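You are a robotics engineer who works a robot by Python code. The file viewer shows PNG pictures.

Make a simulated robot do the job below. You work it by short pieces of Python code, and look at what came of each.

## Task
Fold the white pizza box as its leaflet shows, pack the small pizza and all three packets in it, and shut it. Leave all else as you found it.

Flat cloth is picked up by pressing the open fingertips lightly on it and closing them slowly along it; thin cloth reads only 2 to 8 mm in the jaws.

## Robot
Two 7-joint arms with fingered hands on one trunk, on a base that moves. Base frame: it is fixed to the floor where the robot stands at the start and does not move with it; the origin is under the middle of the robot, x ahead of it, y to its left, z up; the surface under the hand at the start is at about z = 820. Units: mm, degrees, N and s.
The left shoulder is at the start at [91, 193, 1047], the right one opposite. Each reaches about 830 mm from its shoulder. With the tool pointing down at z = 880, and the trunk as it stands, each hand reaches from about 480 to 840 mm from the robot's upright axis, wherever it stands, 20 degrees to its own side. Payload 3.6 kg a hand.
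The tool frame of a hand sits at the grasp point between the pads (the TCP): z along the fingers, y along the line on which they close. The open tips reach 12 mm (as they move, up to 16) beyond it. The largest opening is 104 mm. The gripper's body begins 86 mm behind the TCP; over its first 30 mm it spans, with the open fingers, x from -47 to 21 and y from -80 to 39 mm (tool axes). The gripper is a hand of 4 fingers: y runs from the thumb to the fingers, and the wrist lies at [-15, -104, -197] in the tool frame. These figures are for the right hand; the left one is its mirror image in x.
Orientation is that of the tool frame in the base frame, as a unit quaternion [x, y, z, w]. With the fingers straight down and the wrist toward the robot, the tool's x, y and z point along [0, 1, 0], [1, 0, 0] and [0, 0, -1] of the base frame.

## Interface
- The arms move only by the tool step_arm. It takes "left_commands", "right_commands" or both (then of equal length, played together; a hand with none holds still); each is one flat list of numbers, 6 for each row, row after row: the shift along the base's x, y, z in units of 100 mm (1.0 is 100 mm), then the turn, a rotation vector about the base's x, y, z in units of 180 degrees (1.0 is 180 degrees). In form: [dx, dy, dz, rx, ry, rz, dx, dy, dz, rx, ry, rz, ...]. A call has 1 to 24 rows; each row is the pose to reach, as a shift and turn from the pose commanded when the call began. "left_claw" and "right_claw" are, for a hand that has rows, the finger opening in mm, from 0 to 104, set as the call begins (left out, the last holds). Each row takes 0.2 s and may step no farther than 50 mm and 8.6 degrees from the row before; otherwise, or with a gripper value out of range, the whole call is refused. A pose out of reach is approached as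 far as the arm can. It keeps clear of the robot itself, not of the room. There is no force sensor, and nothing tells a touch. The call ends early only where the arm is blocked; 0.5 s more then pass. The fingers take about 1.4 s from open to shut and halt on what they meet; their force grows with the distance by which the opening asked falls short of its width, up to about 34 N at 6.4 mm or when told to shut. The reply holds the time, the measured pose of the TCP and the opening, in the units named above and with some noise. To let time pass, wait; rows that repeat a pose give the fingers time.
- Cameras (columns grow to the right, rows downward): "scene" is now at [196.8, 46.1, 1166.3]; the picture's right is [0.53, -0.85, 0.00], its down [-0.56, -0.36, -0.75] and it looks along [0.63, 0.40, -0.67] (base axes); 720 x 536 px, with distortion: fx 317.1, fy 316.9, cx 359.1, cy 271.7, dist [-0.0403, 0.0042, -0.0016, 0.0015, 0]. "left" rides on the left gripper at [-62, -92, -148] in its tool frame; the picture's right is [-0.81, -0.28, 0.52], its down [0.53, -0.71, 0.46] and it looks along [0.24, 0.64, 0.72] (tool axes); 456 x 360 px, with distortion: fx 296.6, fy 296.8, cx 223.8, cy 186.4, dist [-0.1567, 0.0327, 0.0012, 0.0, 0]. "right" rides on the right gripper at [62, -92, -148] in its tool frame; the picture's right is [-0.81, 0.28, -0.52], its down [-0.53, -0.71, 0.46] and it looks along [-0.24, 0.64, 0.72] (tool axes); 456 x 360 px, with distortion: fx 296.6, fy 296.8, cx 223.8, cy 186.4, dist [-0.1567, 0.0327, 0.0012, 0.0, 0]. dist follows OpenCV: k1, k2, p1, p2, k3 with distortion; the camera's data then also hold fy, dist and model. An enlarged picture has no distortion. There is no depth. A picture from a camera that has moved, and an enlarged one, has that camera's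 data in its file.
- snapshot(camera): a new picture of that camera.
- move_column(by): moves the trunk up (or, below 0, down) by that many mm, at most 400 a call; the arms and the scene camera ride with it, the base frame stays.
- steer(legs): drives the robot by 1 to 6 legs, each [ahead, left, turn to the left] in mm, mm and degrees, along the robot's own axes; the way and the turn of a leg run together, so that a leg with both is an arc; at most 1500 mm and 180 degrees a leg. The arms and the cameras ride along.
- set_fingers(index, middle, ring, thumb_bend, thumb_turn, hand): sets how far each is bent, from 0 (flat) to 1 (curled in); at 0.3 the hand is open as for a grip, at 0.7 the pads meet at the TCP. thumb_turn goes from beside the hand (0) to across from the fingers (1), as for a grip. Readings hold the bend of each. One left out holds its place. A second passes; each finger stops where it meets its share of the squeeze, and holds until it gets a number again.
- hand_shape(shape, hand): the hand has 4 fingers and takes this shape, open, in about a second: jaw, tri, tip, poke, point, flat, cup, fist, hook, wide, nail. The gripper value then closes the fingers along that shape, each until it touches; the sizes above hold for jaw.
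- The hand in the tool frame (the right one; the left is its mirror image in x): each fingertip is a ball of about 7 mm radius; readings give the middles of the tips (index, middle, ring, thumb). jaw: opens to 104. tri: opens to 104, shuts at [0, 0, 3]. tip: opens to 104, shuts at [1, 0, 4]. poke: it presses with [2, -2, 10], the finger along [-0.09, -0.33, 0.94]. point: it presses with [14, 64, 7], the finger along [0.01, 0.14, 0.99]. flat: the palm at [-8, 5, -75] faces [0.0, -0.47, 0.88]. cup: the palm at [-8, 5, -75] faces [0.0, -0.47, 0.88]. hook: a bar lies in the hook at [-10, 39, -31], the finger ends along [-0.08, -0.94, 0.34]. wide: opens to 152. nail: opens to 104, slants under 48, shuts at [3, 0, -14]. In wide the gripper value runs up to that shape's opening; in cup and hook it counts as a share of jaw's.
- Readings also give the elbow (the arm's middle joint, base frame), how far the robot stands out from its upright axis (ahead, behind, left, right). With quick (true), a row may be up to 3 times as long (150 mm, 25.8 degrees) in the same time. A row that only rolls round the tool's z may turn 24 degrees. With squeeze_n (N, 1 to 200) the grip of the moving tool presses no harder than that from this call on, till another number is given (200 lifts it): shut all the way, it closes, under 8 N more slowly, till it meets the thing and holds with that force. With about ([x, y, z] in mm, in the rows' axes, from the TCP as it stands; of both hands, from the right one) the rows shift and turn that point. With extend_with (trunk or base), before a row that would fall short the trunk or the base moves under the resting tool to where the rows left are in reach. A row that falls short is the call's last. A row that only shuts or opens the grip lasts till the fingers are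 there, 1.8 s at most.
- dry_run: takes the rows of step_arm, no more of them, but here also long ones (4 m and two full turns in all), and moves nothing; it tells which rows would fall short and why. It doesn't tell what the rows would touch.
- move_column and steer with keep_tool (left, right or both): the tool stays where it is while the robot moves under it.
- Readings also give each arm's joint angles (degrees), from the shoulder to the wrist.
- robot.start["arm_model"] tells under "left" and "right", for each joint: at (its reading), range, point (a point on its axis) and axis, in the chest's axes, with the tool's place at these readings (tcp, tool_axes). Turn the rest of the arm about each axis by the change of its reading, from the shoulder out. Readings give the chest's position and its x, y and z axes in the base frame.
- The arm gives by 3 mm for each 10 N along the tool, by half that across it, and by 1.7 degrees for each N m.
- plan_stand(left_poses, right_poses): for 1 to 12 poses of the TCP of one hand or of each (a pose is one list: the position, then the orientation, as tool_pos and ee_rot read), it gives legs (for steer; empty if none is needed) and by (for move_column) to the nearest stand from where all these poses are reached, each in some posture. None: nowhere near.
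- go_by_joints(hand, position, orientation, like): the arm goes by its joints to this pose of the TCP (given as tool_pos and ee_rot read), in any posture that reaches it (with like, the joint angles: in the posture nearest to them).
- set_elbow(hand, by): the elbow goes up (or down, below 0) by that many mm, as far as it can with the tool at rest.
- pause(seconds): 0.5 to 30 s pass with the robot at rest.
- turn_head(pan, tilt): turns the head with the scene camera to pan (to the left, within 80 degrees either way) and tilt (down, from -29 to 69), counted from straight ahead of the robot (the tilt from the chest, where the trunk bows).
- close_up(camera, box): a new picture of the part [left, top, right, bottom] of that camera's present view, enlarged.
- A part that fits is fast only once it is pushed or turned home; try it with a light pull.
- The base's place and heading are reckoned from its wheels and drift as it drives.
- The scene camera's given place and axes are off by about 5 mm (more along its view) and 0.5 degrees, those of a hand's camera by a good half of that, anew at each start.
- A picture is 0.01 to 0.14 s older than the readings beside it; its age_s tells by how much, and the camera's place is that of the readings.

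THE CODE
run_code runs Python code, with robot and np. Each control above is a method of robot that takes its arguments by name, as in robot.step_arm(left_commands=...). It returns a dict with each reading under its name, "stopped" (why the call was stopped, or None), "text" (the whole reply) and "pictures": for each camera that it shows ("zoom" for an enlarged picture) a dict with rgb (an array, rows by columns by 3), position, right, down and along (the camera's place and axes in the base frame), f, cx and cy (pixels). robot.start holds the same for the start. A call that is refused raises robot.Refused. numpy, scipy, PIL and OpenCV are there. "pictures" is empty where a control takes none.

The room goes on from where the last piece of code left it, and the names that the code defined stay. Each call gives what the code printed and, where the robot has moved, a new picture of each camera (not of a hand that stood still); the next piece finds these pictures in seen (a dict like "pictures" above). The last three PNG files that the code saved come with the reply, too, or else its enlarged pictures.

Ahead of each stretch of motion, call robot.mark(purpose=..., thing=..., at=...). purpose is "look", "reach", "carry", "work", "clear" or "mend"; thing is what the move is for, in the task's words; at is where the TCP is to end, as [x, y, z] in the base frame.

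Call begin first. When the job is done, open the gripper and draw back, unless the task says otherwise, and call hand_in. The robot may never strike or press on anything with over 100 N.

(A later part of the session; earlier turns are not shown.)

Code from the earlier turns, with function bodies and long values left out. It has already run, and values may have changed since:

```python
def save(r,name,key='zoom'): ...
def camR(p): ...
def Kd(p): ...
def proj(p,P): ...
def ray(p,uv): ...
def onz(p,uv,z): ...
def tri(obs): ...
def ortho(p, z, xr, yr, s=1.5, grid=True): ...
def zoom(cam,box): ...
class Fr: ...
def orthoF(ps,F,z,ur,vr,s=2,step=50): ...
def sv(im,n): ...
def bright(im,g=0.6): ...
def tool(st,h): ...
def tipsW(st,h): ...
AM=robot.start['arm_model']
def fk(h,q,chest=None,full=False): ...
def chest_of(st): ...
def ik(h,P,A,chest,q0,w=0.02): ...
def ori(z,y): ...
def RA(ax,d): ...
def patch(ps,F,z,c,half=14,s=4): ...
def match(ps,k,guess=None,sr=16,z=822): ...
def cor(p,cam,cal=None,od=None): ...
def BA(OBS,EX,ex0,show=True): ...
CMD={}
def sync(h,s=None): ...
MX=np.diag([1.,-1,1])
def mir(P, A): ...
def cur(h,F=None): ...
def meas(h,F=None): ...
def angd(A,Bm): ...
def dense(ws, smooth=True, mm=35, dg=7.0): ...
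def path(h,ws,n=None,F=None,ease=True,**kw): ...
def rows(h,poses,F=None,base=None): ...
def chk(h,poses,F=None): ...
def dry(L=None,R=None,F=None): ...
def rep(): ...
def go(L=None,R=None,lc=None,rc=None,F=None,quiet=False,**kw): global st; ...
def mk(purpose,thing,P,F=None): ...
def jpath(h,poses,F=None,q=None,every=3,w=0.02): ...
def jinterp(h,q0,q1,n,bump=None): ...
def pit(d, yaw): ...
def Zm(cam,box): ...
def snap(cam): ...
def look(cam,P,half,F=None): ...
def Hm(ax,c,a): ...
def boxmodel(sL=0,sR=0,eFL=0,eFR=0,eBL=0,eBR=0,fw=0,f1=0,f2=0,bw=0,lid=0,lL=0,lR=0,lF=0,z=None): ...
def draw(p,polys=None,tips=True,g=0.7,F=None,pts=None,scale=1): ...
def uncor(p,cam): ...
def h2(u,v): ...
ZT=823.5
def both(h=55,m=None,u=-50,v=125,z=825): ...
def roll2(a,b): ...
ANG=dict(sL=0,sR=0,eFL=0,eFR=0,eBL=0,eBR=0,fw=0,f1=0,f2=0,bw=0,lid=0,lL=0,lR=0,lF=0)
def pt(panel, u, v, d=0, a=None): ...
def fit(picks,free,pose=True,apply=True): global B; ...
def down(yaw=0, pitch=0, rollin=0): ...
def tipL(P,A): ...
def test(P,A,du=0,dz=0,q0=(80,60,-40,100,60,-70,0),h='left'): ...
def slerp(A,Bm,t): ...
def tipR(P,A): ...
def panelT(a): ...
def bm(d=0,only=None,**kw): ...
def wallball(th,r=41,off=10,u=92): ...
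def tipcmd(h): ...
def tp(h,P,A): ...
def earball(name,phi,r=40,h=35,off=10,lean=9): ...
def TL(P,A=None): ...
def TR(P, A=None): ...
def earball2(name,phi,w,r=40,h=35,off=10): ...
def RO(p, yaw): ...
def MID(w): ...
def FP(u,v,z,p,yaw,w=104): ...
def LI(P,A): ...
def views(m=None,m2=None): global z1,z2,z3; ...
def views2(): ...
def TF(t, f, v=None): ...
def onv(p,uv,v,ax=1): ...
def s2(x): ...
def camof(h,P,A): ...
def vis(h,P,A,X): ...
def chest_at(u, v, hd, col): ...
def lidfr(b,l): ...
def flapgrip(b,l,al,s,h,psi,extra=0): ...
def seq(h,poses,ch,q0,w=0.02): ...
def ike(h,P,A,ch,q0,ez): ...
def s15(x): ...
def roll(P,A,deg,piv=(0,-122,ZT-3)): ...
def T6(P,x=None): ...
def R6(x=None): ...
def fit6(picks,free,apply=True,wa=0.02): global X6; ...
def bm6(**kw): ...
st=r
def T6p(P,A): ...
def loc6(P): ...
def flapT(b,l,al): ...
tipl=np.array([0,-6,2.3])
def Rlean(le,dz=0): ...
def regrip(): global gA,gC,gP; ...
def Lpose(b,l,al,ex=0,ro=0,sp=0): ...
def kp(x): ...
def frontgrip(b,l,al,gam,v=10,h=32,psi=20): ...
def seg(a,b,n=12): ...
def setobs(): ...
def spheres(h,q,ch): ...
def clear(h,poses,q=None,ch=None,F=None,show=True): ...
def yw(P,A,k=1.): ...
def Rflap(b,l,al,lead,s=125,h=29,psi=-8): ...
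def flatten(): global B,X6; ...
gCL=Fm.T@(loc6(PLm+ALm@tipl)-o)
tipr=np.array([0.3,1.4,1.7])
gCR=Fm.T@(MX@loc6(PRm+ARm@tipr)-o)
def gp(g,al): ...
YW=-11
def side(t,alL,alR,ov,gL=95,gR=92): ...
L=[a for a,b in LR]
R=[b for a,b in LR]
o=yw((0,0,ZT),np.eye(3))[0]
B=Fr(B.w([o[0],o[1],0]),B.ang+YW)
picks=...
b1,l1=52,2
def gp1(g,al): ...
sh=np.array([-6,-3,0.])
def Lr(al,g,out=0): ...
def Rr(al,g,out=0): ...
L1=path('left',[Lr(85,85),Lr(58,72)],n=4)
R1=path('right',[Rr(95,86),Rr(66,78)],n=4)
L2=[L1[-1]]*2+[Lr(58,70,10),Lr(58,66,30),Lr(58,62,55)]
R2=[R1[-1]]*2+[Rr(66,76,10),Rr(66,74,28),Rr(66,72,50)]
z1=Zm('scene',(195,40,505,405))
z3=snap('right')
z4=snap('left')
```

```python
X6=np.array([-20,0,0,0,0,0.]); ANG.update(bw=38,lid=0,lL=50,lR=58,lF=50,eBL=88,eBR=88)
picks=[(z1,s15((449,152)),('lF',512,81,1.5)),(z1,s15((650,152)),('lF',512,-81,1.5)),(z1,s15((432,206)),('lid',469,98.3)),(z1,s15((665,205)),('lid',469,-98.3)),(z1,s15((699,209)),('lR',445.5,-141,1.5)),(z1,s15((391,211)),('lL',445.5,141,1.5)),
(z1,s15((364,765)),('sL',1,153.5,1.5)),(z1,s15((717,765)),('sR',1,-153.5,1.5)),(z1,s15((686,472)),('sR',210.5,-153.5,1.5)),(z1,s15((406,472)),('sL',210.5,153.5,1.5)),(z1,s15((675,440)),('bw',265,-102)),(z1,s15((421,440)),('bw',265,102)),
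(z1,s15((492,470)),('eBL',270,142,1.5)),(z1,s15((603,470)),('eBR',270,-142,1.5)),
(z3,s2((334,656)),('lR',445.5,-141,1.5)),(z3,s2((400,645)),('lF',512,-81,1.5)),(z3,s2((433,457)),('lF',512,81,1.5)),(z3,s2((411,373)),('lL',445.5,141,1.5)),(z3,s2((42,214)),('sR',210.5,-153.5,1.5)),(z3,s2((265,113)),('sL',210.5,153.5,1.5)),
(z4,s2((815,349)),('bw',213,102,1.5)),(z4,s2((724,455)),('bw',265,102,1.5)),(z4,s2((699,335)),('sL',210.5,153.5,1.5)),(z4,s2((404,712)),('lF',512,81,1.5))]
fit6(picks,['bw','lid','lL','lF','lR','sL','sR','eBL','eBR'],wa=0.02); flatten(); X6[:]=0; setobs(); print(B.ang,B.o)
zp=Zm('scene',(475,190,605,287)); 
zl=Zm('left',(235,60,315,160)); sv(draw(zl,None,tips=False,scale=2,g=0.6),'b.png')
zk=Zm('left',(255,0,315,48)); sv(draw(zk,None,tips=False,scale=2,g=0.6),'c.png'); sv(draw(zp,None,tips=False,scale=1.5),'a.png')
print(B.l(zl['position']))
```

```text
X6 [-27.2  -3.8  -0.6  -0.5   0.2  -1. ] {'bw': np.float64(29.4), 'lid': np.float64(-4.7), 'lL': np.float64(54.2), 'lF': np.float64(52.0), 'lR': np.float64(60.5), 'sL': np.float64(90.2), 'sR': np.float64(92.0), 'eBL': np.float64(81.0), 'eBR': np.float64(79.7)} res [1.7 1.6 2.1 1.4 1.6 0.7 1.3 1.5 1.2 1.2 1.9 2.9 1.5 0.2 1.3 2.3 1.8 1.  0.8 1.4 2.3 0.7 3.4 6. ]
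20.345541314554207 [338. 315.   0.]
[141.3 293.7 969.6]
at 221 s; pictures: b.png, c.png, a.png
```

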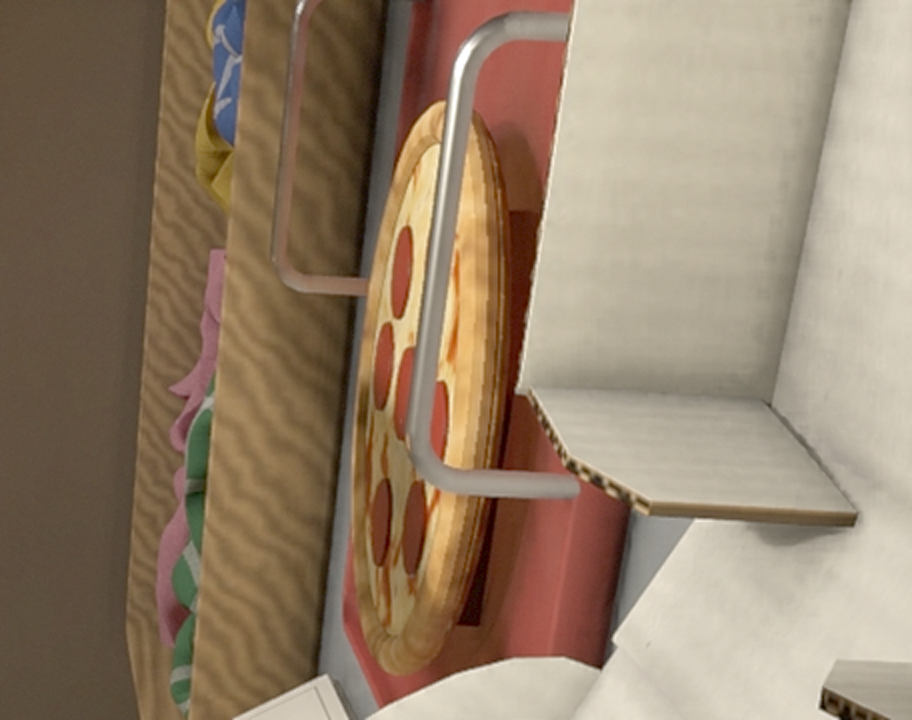

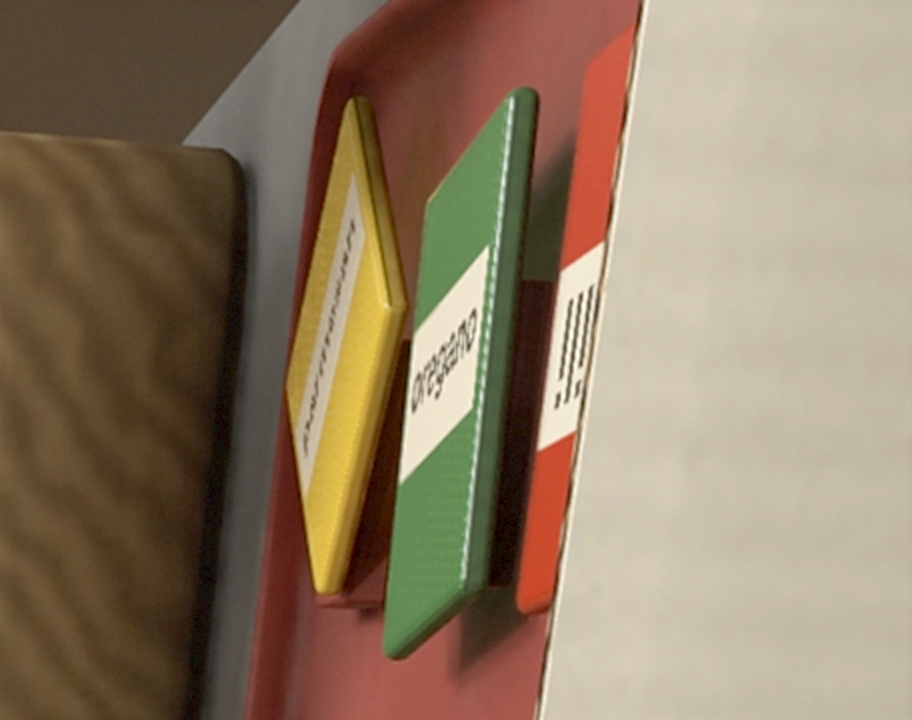

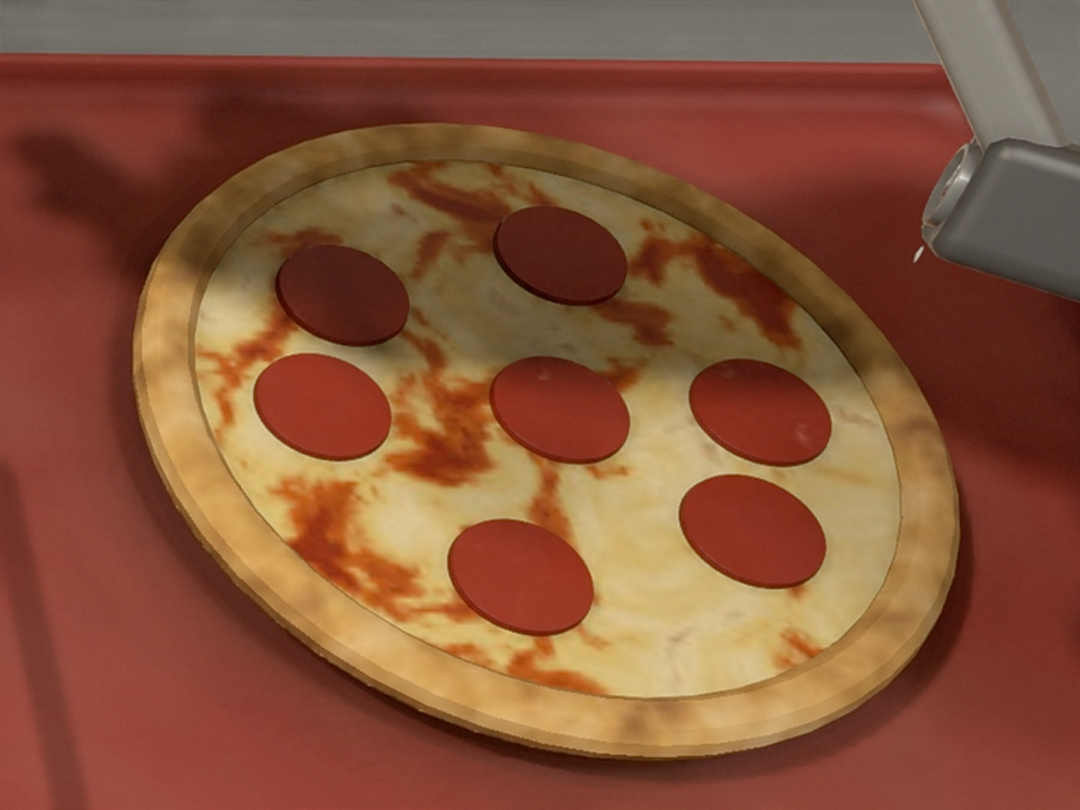

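```python
pep=dict(A=(342,295),Bk=(560,255),C=(560,409),D=(322,406),E=(760,412),F=(752,531),G=(520,577))
for k,uv in pep.items():
    W=onz(zp,np.array([s15(uv)]),853)[0]; print(k,B.l(W).round(),(proj(zl,W)[0]*2).round())
zs=Zm('scene',(470,290,670,390)); sv(draw(zs,None,tips=False,scale=1.5),'a.png')
```

```text
A [ 286. -293.  853.] [397. 530.]
Bk [ 298. -345.  853.] [366. 525.]
C [ 254. -332.  853.] [390. 397.]
D [ 255. -281.  853.] [418. 434.]
E [ 253. -375.  853.] [369. 370.]
F [ 222. -362.  853.] [387. 276.]
G [ 210. -310.  853.] [421. 259.]
at 221 s; pictures: a.png
```

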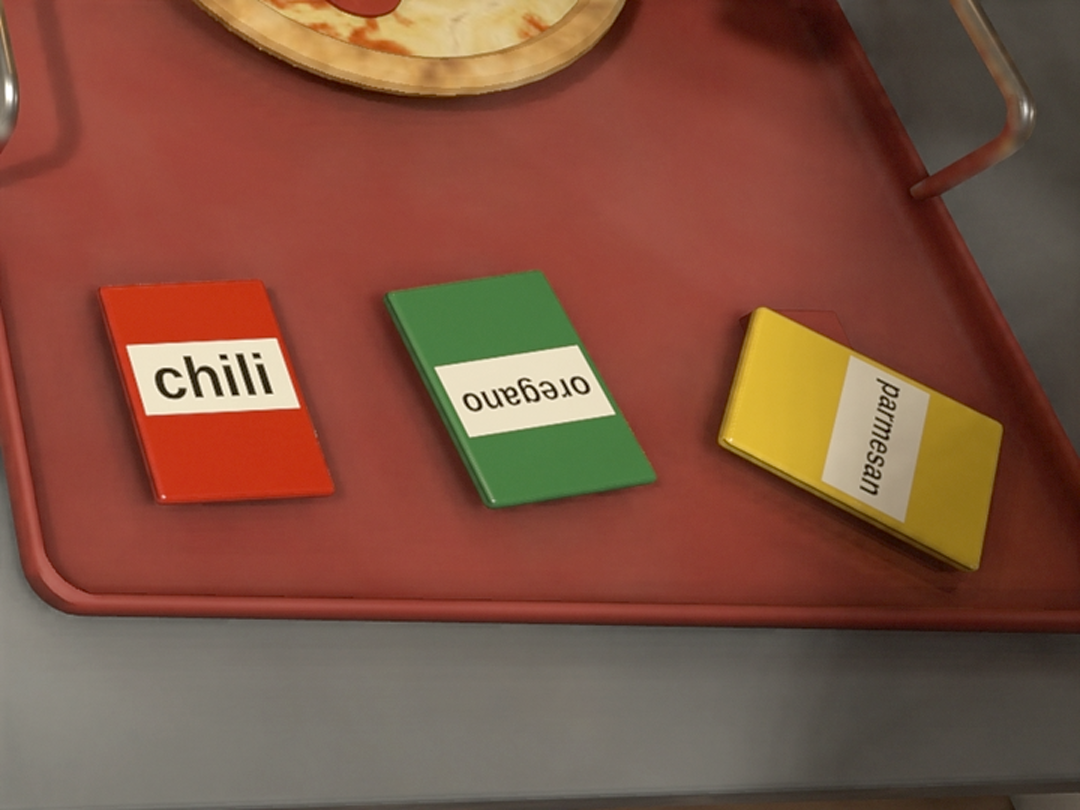

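```python
for k,uv in dict(A=(413,527),Bk=(381,523),E=(384,365),F=(402,272)).items():
    X,r=tri([(zp,s15(pep[k])),(zl,s2(uv))]); print(k,B.l(X).round(1),np.round(r,1))
for k,a,b in(('or FL',(490,499),(515,95)),('or BL',(390,294),(467,584)),('or BR',(542,271),(390,652)),('or FR',(656,479),(429,203)),('pa FL',(724,438),(388,303)),('pa B',(760,309),(320,588)),('pa F',(977,567),(352,100)),('pa R',(1002,426),(287,385))):
    X,r=tri([(zs,s15(a)),(zk,s2(b))]); print(k,B.l(X).round(1),np.round(r,1))
rim=np.array([(134,360),(160,250),(250,160),(420,123),(600,152),(760,232),(900,362),(959,520),(915,650),(800,735),(660,758),(480,728),(330,655),(210,555),(152,455)])
def circ(P):
    A_=np.c_[2*P[:,:2],np.ones(len(P))]; s=np.linalg.lstsq(A_,(P[:,:2]**2).sum(1),rcond=None)[0]; r=np.sqrt(s[2]+s[0]**2+s[1]**2); return s[:2].round(1),round(r,1),(np.linalg.norm(P[:,:2]-s[:2],axis=1)-r).std().round(1)
for z in(842,846,850): print(z,circ(np.array([B.l(w) for w in onz(zp,s15(rim),z)])))
```

```text
A [ 286.5 -295.1  849.3] [1.9 1.9]
Bk [ 298.6 -347.7  849.1] [1.9 1.9]
E [ 253.5 -376.9  849.3] [2.1 2.1]
F [ 222.2 -364.3  849.4] [1.9 1.9]
or FL [  43.9 -304.   839.2] [1.8 1.8]
or BL [ 105.4 -296.   837.9] [1.8 1.8]
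or BR [ 112.8 -343.9  838. ] [2. 2.]
or FR [  50.2 -352.5  839.2] [1.3 1.3]
pa FL [  61.4 -376.2  839.2] [1.8 1.8]
pa B [ 100.7 -403.4  839. ] [1.6 1.6]
pa F [  25.7 -429.6  839.4] [1.8 1.8]
pa R [  65.3 -456.3  839.7] [1.4 1.4]
842 (array([ 260.9, -333.8]), np.float64(87.4), np.float64(0.7))
846 (array([ 257.8, -330.9]), np.float64(86.6), np.float64(0.7))
850 (array([ 254.7, -328. ]), np.float64(85.8), np.float64(0.7))
at 221 s; pictures: none, as the robot has not moved
```

```python
print(proj(zl,B.w([210.5,-102.5,ZT+49.7]))[0]*2,proj(zl,B.w(pt('bw',265,-102)))[0]*2)
FT={'right':np.array([-8,106,-20.]),'left':np.array([8,106,-20.])}; FD=np.array([0,0.85,0.52]); FD/=np.linalg.norm(FD)
def flatpose(h,C,az,rad,z,tilt=3):
    r=np.array([np.cos(np.radians(az)),np.sin(np.radians(az)),0]); t=np.radians(tilt)
    fw=-np.array([0,0,1.])*np.cos(t)-r*np.sin(t); pw=-r*np.cos(t)+np.array([0,0,1.])*np.sin(t)
    pt_=np.array([0,-FD[2],FD[1]]); A=np.array([fw,pw,np.cross(fw,pw)]).T@np.array([FD,pt_,np.cross(FD,pt_)])
    return np.array([C[0],C[1],z])+rad*r-A@FT[h],A
rng=np.random.default_rng(0)
def sols(h,P,A,ch,n=12):
    rg=np.array(AM[h]['range']); out=[]
    for k in range(n):
        q0=np.array([80,30,-40,90,0,0,0.]); q0[4:]=rng.uniform(rg[4:,0],rg[4:,1])*0.8
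        q,e,er=ik(h,B.w(P),B.R@A,ch,q0,w=0.002)
        if e<1 and er<1:
            rgm=(rg[:,0]+rg[:,1])/2; qq=np.array([80,30,-45,90,q[4],q[5],q[6]]); q,e,er=ik(h,B.w(P),B.R@A,ch,qq,w=0.01)
            if not any(np.abs(q-o).max()<25 for o in out): out.append(q)
    return out
print(B.l(np.r_[st['robot x, y, heading'][:2],0]),st['robot x, y, heading'][2]-B.ang)
ch=chest_of(st); base0=B.l(np.r_[st['robot x, y, heading'][:2],0])
def chshift(du,dv,dz=0): return ch[0]+B.R@np.array([du,dv,dz]),ch[1]
PZ=np.array([256,-330]); BC=np.array([108,0])
for azR in(-45,-135):
    for h,az in(('right',azR),('left',azR+180)):
        for nm,C,z in(('pizza',PZ,845),('box',BC,831)):
            P,A=flatpose(h,C,az,93,z); c2=chshift(0,-170)
            print(azR,h,nm,(P+A@[0,-104,-197]-[0,0,ZT]).round(),[ (q.round().astype(int).tolist(),(B.l(fk(h,q,c2,True)[2][3])-[0,0,ZT]).round().astype(int).tolist()) for q in sols(h,P,A,c2)])
print(st['left_joint angles'],st['right_joint angles'])
```

```text
[505.1 393. ] [586.1 634.7]
[-247.9   -7.     0. ] 0.5544586854457911
-45 right pizza [ 367. -429.  290.] [([102, 37, -76, 63, -80, 98, -109], [82, -533, 301]), ([90, 32, -49, 63, 81, -110, 71], [78, -513, 253])]
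-45 right box [219. -99. 276.] [([91, 7, -73, 88, 84, -89, 122], [108, -378, 232]), ([91, 7, -73, 88, -95, 88, -58], [109, -379, 234]), ([119, 7, -108, 88, -64, 59, -64], [136, -377, 364])]
-45 left pizza [ 157. -219.  290.] [([85, 9, -69, 104, -134, 91, 36], [91, 41, 205]), ([50, -20, -32, 104, 0, -111, 171], [-41, -105, 109]), ([89, 11, -74, 104, 50, -87, -141], [101, 48, 226])]
-45 left box [  9. 111. 276.] []
-135 right pizza [ 157. -441.  290.] [([66, 62, -45, 123, -111, 76, 6], [-55, -634, 249]), ([46, 36, -10, 123, 54, -104, 171], [-65, -545, 129]), ([81, 67, -63, 123, 72, -68, -171], [-49, -644, 288])]
-135 right box [   9. -111.  276.] [([78, 4, -81, 125, 36, -103, -121], [71, -360, 171]), ([84, 5, -85, 125, -140, 99, 63], [87, -363, 193]), ([25, -22, -51, 125, 162, 114, -7], [-167, -233, 80])]
-135 left pizza [ 367. -231.  290.] [([101, -9, -62, 35, 81, -95, 86], [117, -57, 291]), ([102, -8, -69, 35, -93, 93, -94], [119, -54, 298])]
-135 left box [219.  99. 276.] [([88, 62, -69, 106, 101, -90, 87], [-26, 280, 289]), ([72, 57, -47, 106, -86, 101, -92], [-33, 267, 244]), ([67, 54, -40, 106, 91, -105, 88], [-35, 259, 225])]
[38.2, 26.3, 6.3, 111.6, 91.3, -79.9, -104.1] [126.4, 67.9, -116.4, 115.8, -17.7, 12.9, 40.0]
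at 221 s; pictures: none, as the robot has not moved
```

```python
mk('reach','pizza',meas('right')[0])
st=robot.hand_shape(shape='flat',hand='right'); st=robot.hand_shape(shape='flat',hand='left')
for h in('left','right'): print(st[h+'_fingertips'],st[h+'_bend'])
rep()
z1=Zm('scene',(130,60,600,300)); sv(draw(z1,None,tips=True,scale=1.5),'a.png')
```

```text
[[-10.8, 91.7, -19.2], [11.6, 99.3, -13.3], [31.6, 93.2, -20.4], [-45.4, 53.1, -44.4]] [0.05, 0.04, 0.04, 0.34, 0.18]
[[11.1, 95.7, -25.0], [-11.2, 106.2, -19.6], [-32.6, 97.1, -23.4], [41.5, 57.6, -47.2]] [0.0, 0.0, 0.0, 0.32, 0.0]
left P [248.1 139.3 960.7] err [ 1.  -1.   1.6] 0.5 w 96.3 q [  38   26    6  112   91  -80 -104] el [-95. 328. 919.]
right P [ 286.4 -130.9 1005.5] err [ 1.7  0.6 -1.1] 0.3 w 0.1 q [ 126   68 -116  116  -18   13   40] el [ -32. -475. 1196.]
at 223 s; pictures: scene, right, left, a.png
```

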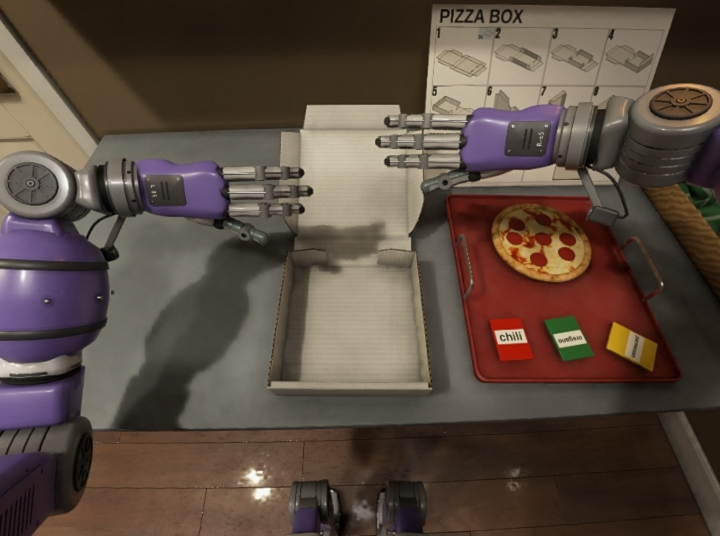

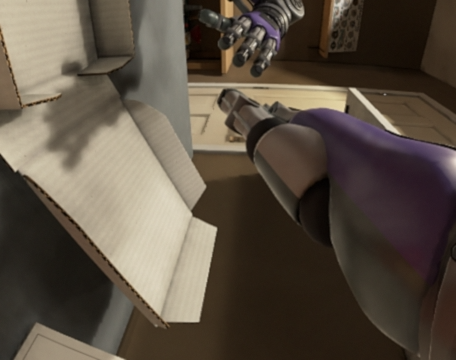

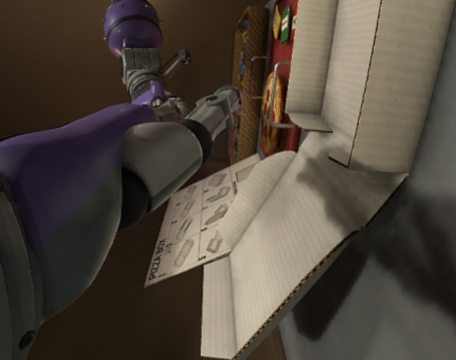

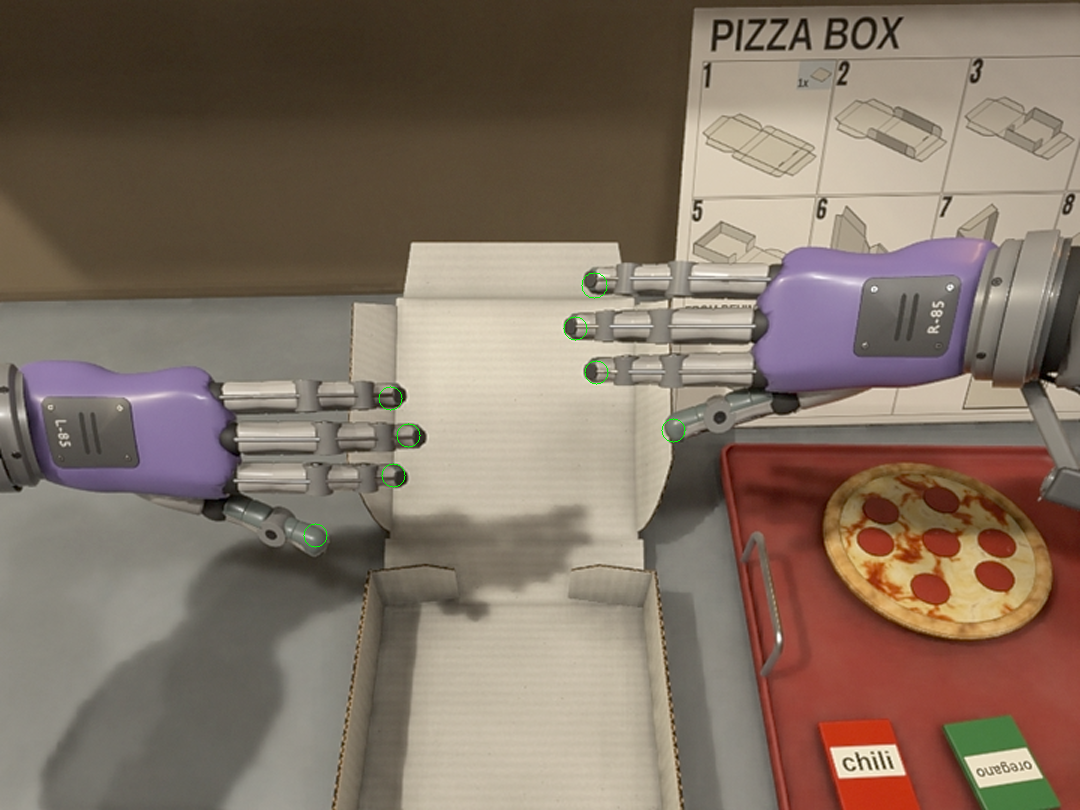

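```python
st=robot.set_fingers(index=0,middle=0.55,ring=0,thumb_bend=0.5,thumb_turn=0.5,hand='right')
st=robot.set_fingers(index=0,middle=0.55,ring=0,thumb_bend=0.5,thumb_turn=0.5,hand='left')
PD=np.array([0,-FD[2],FD[1]])
for h in('left','right'):
    T=np.array(st[h+'_fingertips']); print(st[h+'_bend'],T.tolist()); print(np.c_[T[:,0],T@FD,T@PD].round(1))
z1=Zm('scene',(130,60,600,300)); sv(draw(z1,None,tips=True,scale=1.5),'a.png')
```

```text
[0.0, 0.44, 0.0, 0.61, 0.31] [[-11.2, 96.1, -25.2], [10.7, 38.3, 8.9], [32.0, 98.6, -25.4], [-77.7, -14.2, -28.0]]
[[-11.2  68.8 -71.6]
 [ 10.7  37.3 -12.4]
 [ 32.   70.9 -73.1]
 [-77.7 -26.7 -16.5]]
[0.0, 0.55, 0.0, 0.33, 0.63] [[11.1, 95.7, -25.0], [-10.9, 27.3, 3.3], [-32.6, 97.1, -23.4], [67.0, -33.9, -15.8]]
[[ 11.1  68.6 -71.3]
 [-10.9  25.  -11.4]
 [-32.6  70.6 -70.6]
 [ 67.  -37.2   4.2]]
at 225 s; pictures: scene, right, left, a.png
```

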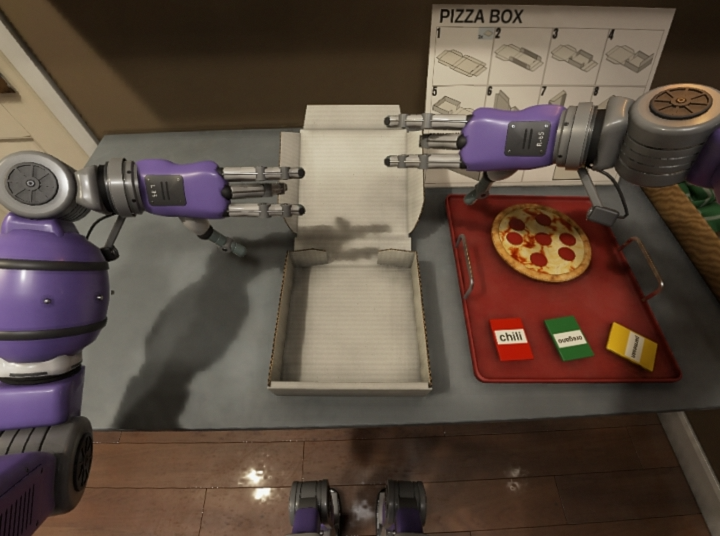

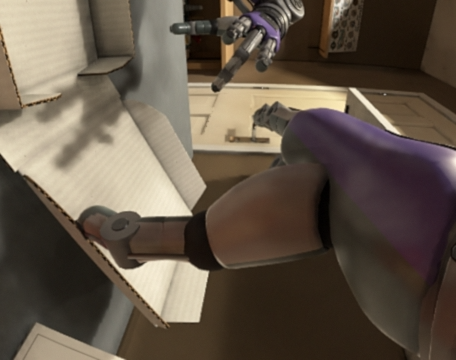

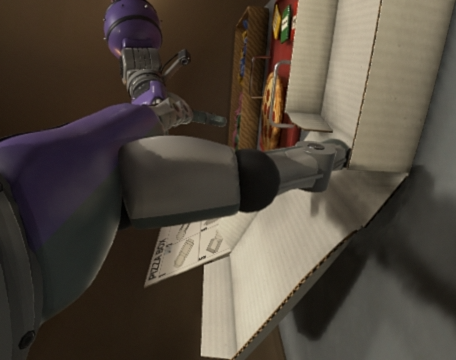

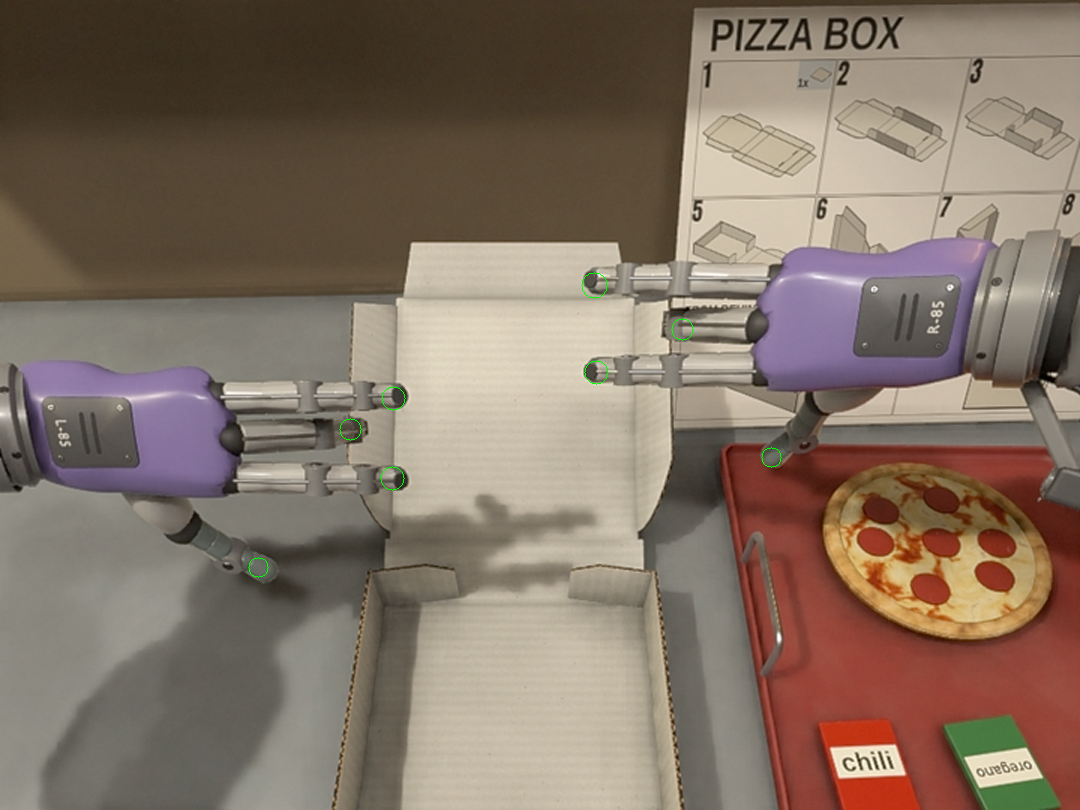

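```python
FT={'right':np.array([-10.7,96.4,-24.2]),'left':np.array([10.4,97.3,-25.3])}
def chst(v,du=0,dc=0):
    c=chest_at(base0[0]+du,v,0.55,140+dc); return c
print(np.round(chst(base0[1])[0]-ch[0],1))
for v,du,dc,ti in((-160,0,0,4),(-160,-25,0,4),(-160,-25,70,4),(-130,-25,70,4),(-160,0,70,7)):
    c2=chst(v,du,dc); print('stand',v,du,dc,ti)
    for h,q0,a0 in(('right',[66,62,-45,123,-111,76,6],0),('left',[101,-9,-62,35,81,-95,86],180)):
        q=np.array(q0,float); o=[]
        for C,az,z in((PZ,-115,848),(PZ,-115,ZT+90),((PZ+BC)/2,-125,ZT+90),(BC,-135,ZT+90),(BC,-135,831)):
            P,A=flatpose(h,C,az+a0,90.7,z,ti)
            for k in range(2): q,e,er=ik(h,B.w(P),B.R@A,c2,q,0.01)
            o.append(f'{q.round().astype(int).tolist()}'+(f' SHORT {e:.0f},{er:.0f}' if e>1 or er>1 else ''))
        print(' ',h,' '.join(o))
```

```text
[ 6.   1.4 -3.2]
stand -160 0 0 4
  right [67, 64, -41, 112, -97, 75, -27] [74, 64, -39, 114, -92, 83, -24] [78, 41, -49, 138, -114, 97, 25] [89, 3, -74, 132, -131, 110, 65] [83, 8, -85, 129, -143, 99, 63]
  left [93, 0, -60, 62, 77, -90, 118] [99, 0, -57, 64, 80, -96, 122] [89, 27, -51, 96, 90, -105, 117] [80, 54, -42, 110, 101, -109, 98] [71, 54, -46, 107, 92, -101, 90]
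stand -160 -25 0 4
  right [70, 60, -42, 106, -98, 77, -30] [77, 60, -40, 108, -93, 86, -26] [79, 40, -48, 133, -114, 96, 21] [89, 5, -72, 128, -131, 108, 60] [82, 10, -82, 125, -142, 98, 58]
  left [96, -3, -60, 51, 78, -89, 111] [102, -3, -58, 54, 80, -95, 116] [92, 26, -53, 89, 90, -105, 113] [84, 51, -45, 104, 100, -110, 95] [75, 51, -49, 101, 92, -102, 88]
stand -160 -25 70 4
  right [62, 57, -47, 100, -102, 70, -35] [68, 59, -44, 104, -98, 77, -30] [66, 41, -52, 129, -124, 87, 15] [75, 8, -76, 125, -143, 102, 53] [69, 12, -84, 119, -152, 89, 51]
  left [90, -7, -63, 38, 77, -82, 102] [94, -4, -61, 46, 79, -88, 109] [84, 26, -58, 85, 86, -97, 106] [77, 52, -53, 100, 95, -101, 88] [70, 49, -57, 93, 88, -93, 81]
stand -130 -25 70 4
  right [61, 59, -45, 97, -98, 69, -40] [67, 62, -42, 102, -95, 77, -36] [63, 46, -48, 130, -121, 86, 11] [72, 13, -73, 130, -143, 103, 50] [66, 17, -81, 123, -153, 90, 48]
  left [93, -16, -63, 24, 78, -79, 97] [96, -11, -62, 38, 79, -86, 107] [85, 22, -60, 83, 86, -96, 109] [78, 48, -55, 101, 94, -100, 92] [71, 46, -59, 95, 87, -92, 85]
stand -160 0 70 7
  right [57, 62, -45, 106, -99, 64, -35] [63, 65, -42, 110, -94, 71, -30] [60, 43, -49, 136, -127, 86, 17] [72, 8, -79, 131, -149, 104, 56] [66, 13, -87, 124, -159, 91, 54]
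  left [85, -1, -62, 51, 77, -83, 108] [90, 1, -60, 58, 80, -89, 114] [81, 29, -55, 90, 88, -97, 108] [73, 54, -50, 103, 98, -102, 89] [66, 52, -54, 97, 90, -94, 81]
at 225 s; pictures: none, as the robot has not moved
```

```python
mk('reach','pizza',meas('right')[0]+[0,0,70])
st=robot.move_column(by=70); sync('left'); sync('right'); rep()
for h in('left','right'): print(st[h+'_bend'],st[h+'_fingertips'])
ch=chest_of(st); TI=6; SV=np.array([-12,-152.])
def jposes(h,q1,n,q0=None):
    q0=np.array(st[h+'_joint angles']) if q0 is None else q0; out=[]
    P0,A0=fk(h,q0,ch); Pc,Ac=CMD[h]; dP=Pc-P0; dA=Ac@A0.T
    for t in np.arange(1,n+1)/n:
        s=0.8*t+0.2*t*t*(3-2*t); P,A=fk(h,q0+(q1-q0)*s,ch); out.append((B.l(P+dP*(1-s)),B.R.T@slerp(dA,np.eye(3),s)@A))
    return out
TR_={}
for h,az,qg in(('right',-115,[60,62,-45,106,-99,68,-35]),('left',65,[88,0,-62,55,78,-85,110])):
    P,A=flatpose(h,PZ-SV,az,108,ZT+125,TI); q=np.array(qg,float)
    for k in range(3): q,e,er=ik(h,B.w(P),B.R@A,ch,q,0.01)
    print(h,q.round(),e); TR_[h]=jposes(h,q,27); print(chk(h,TR_[h]))
def handpts(h,P,A):
    s=1 if h=='right' else -1
    T=np.array(st[h+'_fingertips']); return np.array([P+A@t for t in list(T)+[[62*s,-92,-148],[-15*s,-104,-197],[-10*s,0,-90],[-10*s,50,-55]]])
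for i in range(0,27,3):
    a=handpts('left',*TR_['left'][i]); b=handpts('right',*TR_['right'][i])
    print(i,np.linalg.norm(a[:,None]-b[None],axis=2).min().round(),(a[0]-[0,0,ZT]).round(),(b[0]-[0,0,ZT]).round(),(a[:,2].min()-ZT).round(),(b[:,2].min()-ZT).round(),a[:,0].max().round(),b[:,0].max().round())
```

```text
left P [ 247.1  138.  1029.4] err [0. 0. 0.] 0.0 w 134.6 q [  33   32   -2  105   95  -73 -108] el [-107.  350. 1017.]
right P [ 286.9 -132.4 1075.2] err [0. 0. 0.] 0.0 w 135.6 q [ 106   65 -104  109  -26   16   47] el [ -44. -468. 1255.]
[0.0, 0.55, 0.0, 0.09, 0.59] [[-11.2, 96.1, -25.2], [10.4, 25.8, 4.3], [32.0, 98.6, -25.4], [-68.2, -42.3, -17.3]]
[0.0, 0.55, 0.0, 0.33, 0.61] [[11.1, 97.5, -25.4], [-10.9, 27.3, 3.3], [-32.6, 97.1, -23.4], [68.5, -41.8, -18.7]]
right [ 64.  62. -44. 103. -92.  76. -34.] 4.108878867669137e-13
[10.   5.5]
left [ 91.  -4. -60.  40.  82. -90. 104.] 6.608494228961404e-11
[14.9  8.8]
0 100.0 [195.  54. 242.] [228. -47. 271.] 149.0 200.0 251.0 285.0
3 71.0 [221.  21. 251.] [210. -49. 255.] 152.0 205.0 260.0 274.0
6 56.0 [251. -18. 253.] [197. -58. 235.] 175.0 212.0 294.0 275.0
9 43.0 [283. -61. 245.] [191. -76. 211.] 183.0 211.0 320.0 290.0
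12 62.0 [ 308. -102.  223.] [ 193. -103.  187.] 181.0 187.0 332.0 304.0
15 57.0 [ 323. -132.  191.] [ 202. -137.  165.] 154.0 165.0 331.0 314.0
18 46.0 [ 331. -143.  158.] [ 214. -176.  148.] 126.0 148.0 331.0 320.0
21 51.0 [ 333. -133.  133.] [ 227. -218.  135.] 113.0 135.0 348.0 323.0
24 63.0 [ 333. -109.  124.] [ 237. -260.  127.] 116.0 127.0 377.0 323.0
at 227 s; pictures: scene, right, left
```

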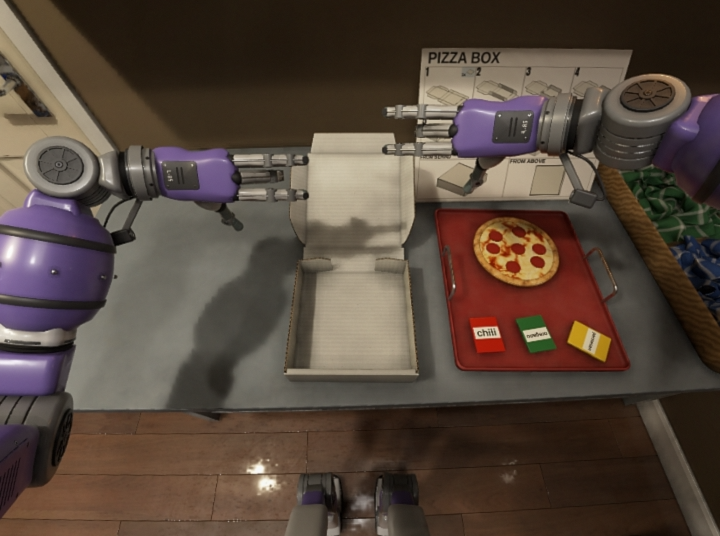

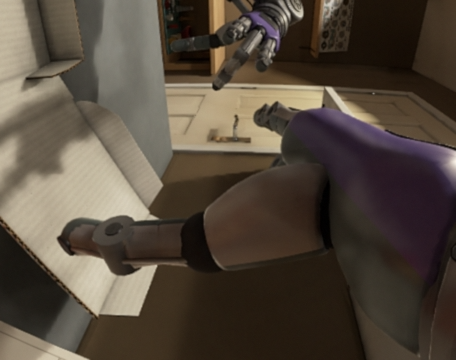

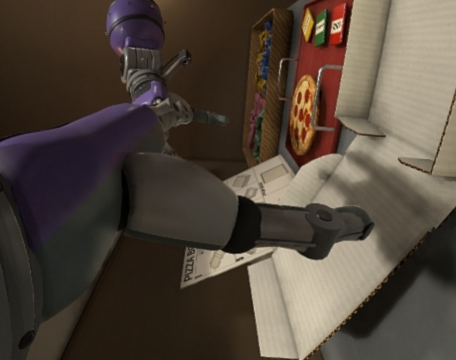

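```python
qs={}
for h,az,qg in(('right',-115,[60,62,-45,106,-99,68,-35]),('left',65,[88,0,-62,55,78,-85,110])):
    P,A=flatpose(h,PZ-SV+[0,8 if h=='left' else 0],az,110,ZT+135,TI); q=np.array(qg,float)
    for k in range(3): q,e,er=ik(h,B.w(P),B.R@A,ch,q,0.01)
    qs[h]=q
R=jposes('right',qs['right'],19); L=jposes('left',qs['left'],29)
L=[(P+np.sin(np.pi*(i+1)/29)*np.array([0,62,22]),A) for i,(P,A) in enumerate(L)]; R=R+[R[-1]]*10
print(chk('left',L),chk('right',R))
for i in list(range(0,29,3))+[28]:
    a=handpts('left',*L[i]); b=handpts('right',*R[i])
    print(i,np.linalg.norm(a[:,None]-b[None],axis=2).min().round(),(a[0]-[0,0,ZT]).round(),(b[0]-[0,0,ZT]).round(),(a[:,2].min()-ZT).round(),(b[:,2].min()-ZT).round())
clear('left',L); clear('right',R); dry(L,R)
```

```text
[13.2  8.1] [14.1  7.9]
0 108.0 [194.  62. 244.] [226. -47. 270.] 151.0 201.0
3 93.0 [217.  51. 260.] [201. -53. 246.] 162.0 211.0
6 106.0 [244.  33. 271.] [190. -76. 215.] 188.0 215.0
9 123.0 [274.   7. 271.] [ 195. -117.  183.] 207.0 183.0
12 133.0 [299. -24. 257.] [ 211. -170.  157.] 208.0 157.0
15 149.0 [318. -55. 231.] [ 228. -230.  141.] 195.0 141.0
18 173.0 [328. -78. 198.] [ 241. -288.  135.] 164.0 134.0
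21 157.0 [333. -88. 168.] [ 241. -288.  135.] 141.0 134.0
24 119.0 [334. -88. 146.] [ 241. -288.  135.] 131.0 134.0
27 96.0 [334. -82. 137.] [ 241. -288.  135.] 132.0 134.0
28 96.0 [334. -80. 136.] [ 241. -288.  135.] 134.0 134.0
left {'table': (147, 0, 5), 'box': (197, 11, 8), 'handles': (236, 28, 8), 'pizza': (287, 28, 8)} [ 88.  -5. -49.  43.  72. -95. 104.]
right {'table': (249, 0, 6), 'box': (238, 9, 8), 'handles': (206, 0, 6), 'pizza': (213, 0, 6)} [ 109.   69. -101.  103.  -76.   57.  -36.]
every row is in reach
left fingertips at the last pose, as now bent (base frame): [[679.0, 357.0, 961.0], [651.0, 302.0, 1012.0], [635.0, 362.0, 959.0], [729.0, 286.0, 1082.0]]
right fingertips at the last pose, as now bent (base frame): [[663.0, 130.0, 958.0], [645.0, 188.0, 1009.0], [619.0, 134.0, 958.0], [726.0, 191.0, 1081.0]]
at 227 s; pictures: scene
```

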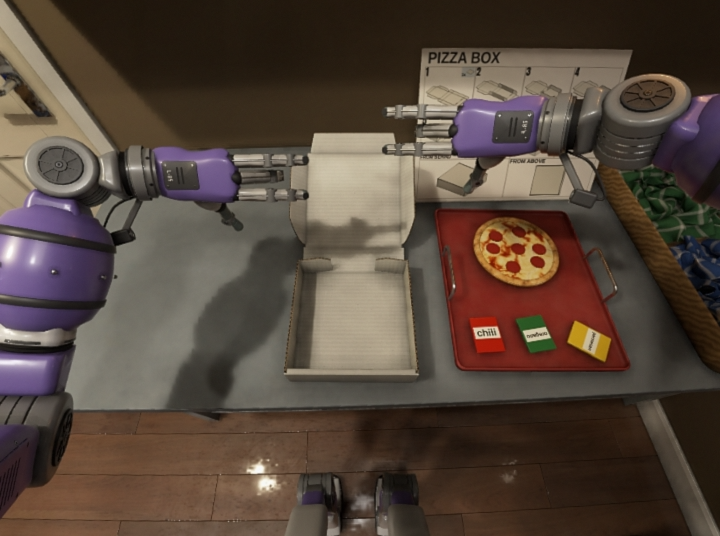

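```python
p=snap('scene'); print('leaflet',B.l(onz(p,np.array([[416,201]]),820.5)[0]).round(),'wall',B.l(onz(p,np.array([[640,410]]),0)[0]).round(),B.l(onz(p,np.array([[700,500]]),0)[0]).round())
mk('reach','pizza',R[-1][0]+[SV[0],SV[1],0])
if go(L,R):
    st=robot.steer(legs=[[float(SV[0]),float(SV[1]),0]]); print(st['stopped'],st['robot x, y, heading']); sync('left'); sync('right'); rep()
    ch=chest_of(st)
    p=snap('scene'); sv(draw(p,bm(),tips=True,scale=1.5),'a.png')
    z3=snap('right'); sv(draw(z3,None,tips=True,scale=2,g=0.6),'b.png')
    z4=snap('left'); sv(draw(z4,None,tips=True,scale=2,g=0.6),'c.png')
```

```text
leaflet [ 416. -145.  820.] wall [   60. -1164.     0.] [ -255. -1256.     0.]
left P [ 297.  -133.1 1037.4] err [0.4 0.2 1.9] 0.7 w 135.6 q [ 90  -3 -54  43  77 -93 105] el [  94.  149. 1185.]
right P [ 259.  -223.3 1035.8] err [1.  1.5 0.7] 0.3 w 136.2 q [106  69 -97 103 -77  58 -36] el [ -63. -479. 1254.]
None [150.9, 74.4, 20.9]
left P [ 286.1 -283.9 1034.5] err [0. 0. 0.] 0.0 w 135.6 q [ 89  -3 -54  44  77 -93 105] el [  82.   -3. 1186.]
right P [ 246.5 -375.3 1036.2] err [0. 0. 0.] 0.0 w 136.2 q [106  69 -97 103 -77  58 -36] el [ -70. -631. 1258.]
at 236 s; pictures: scene, right, left, a.png, b.png, c.png
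```

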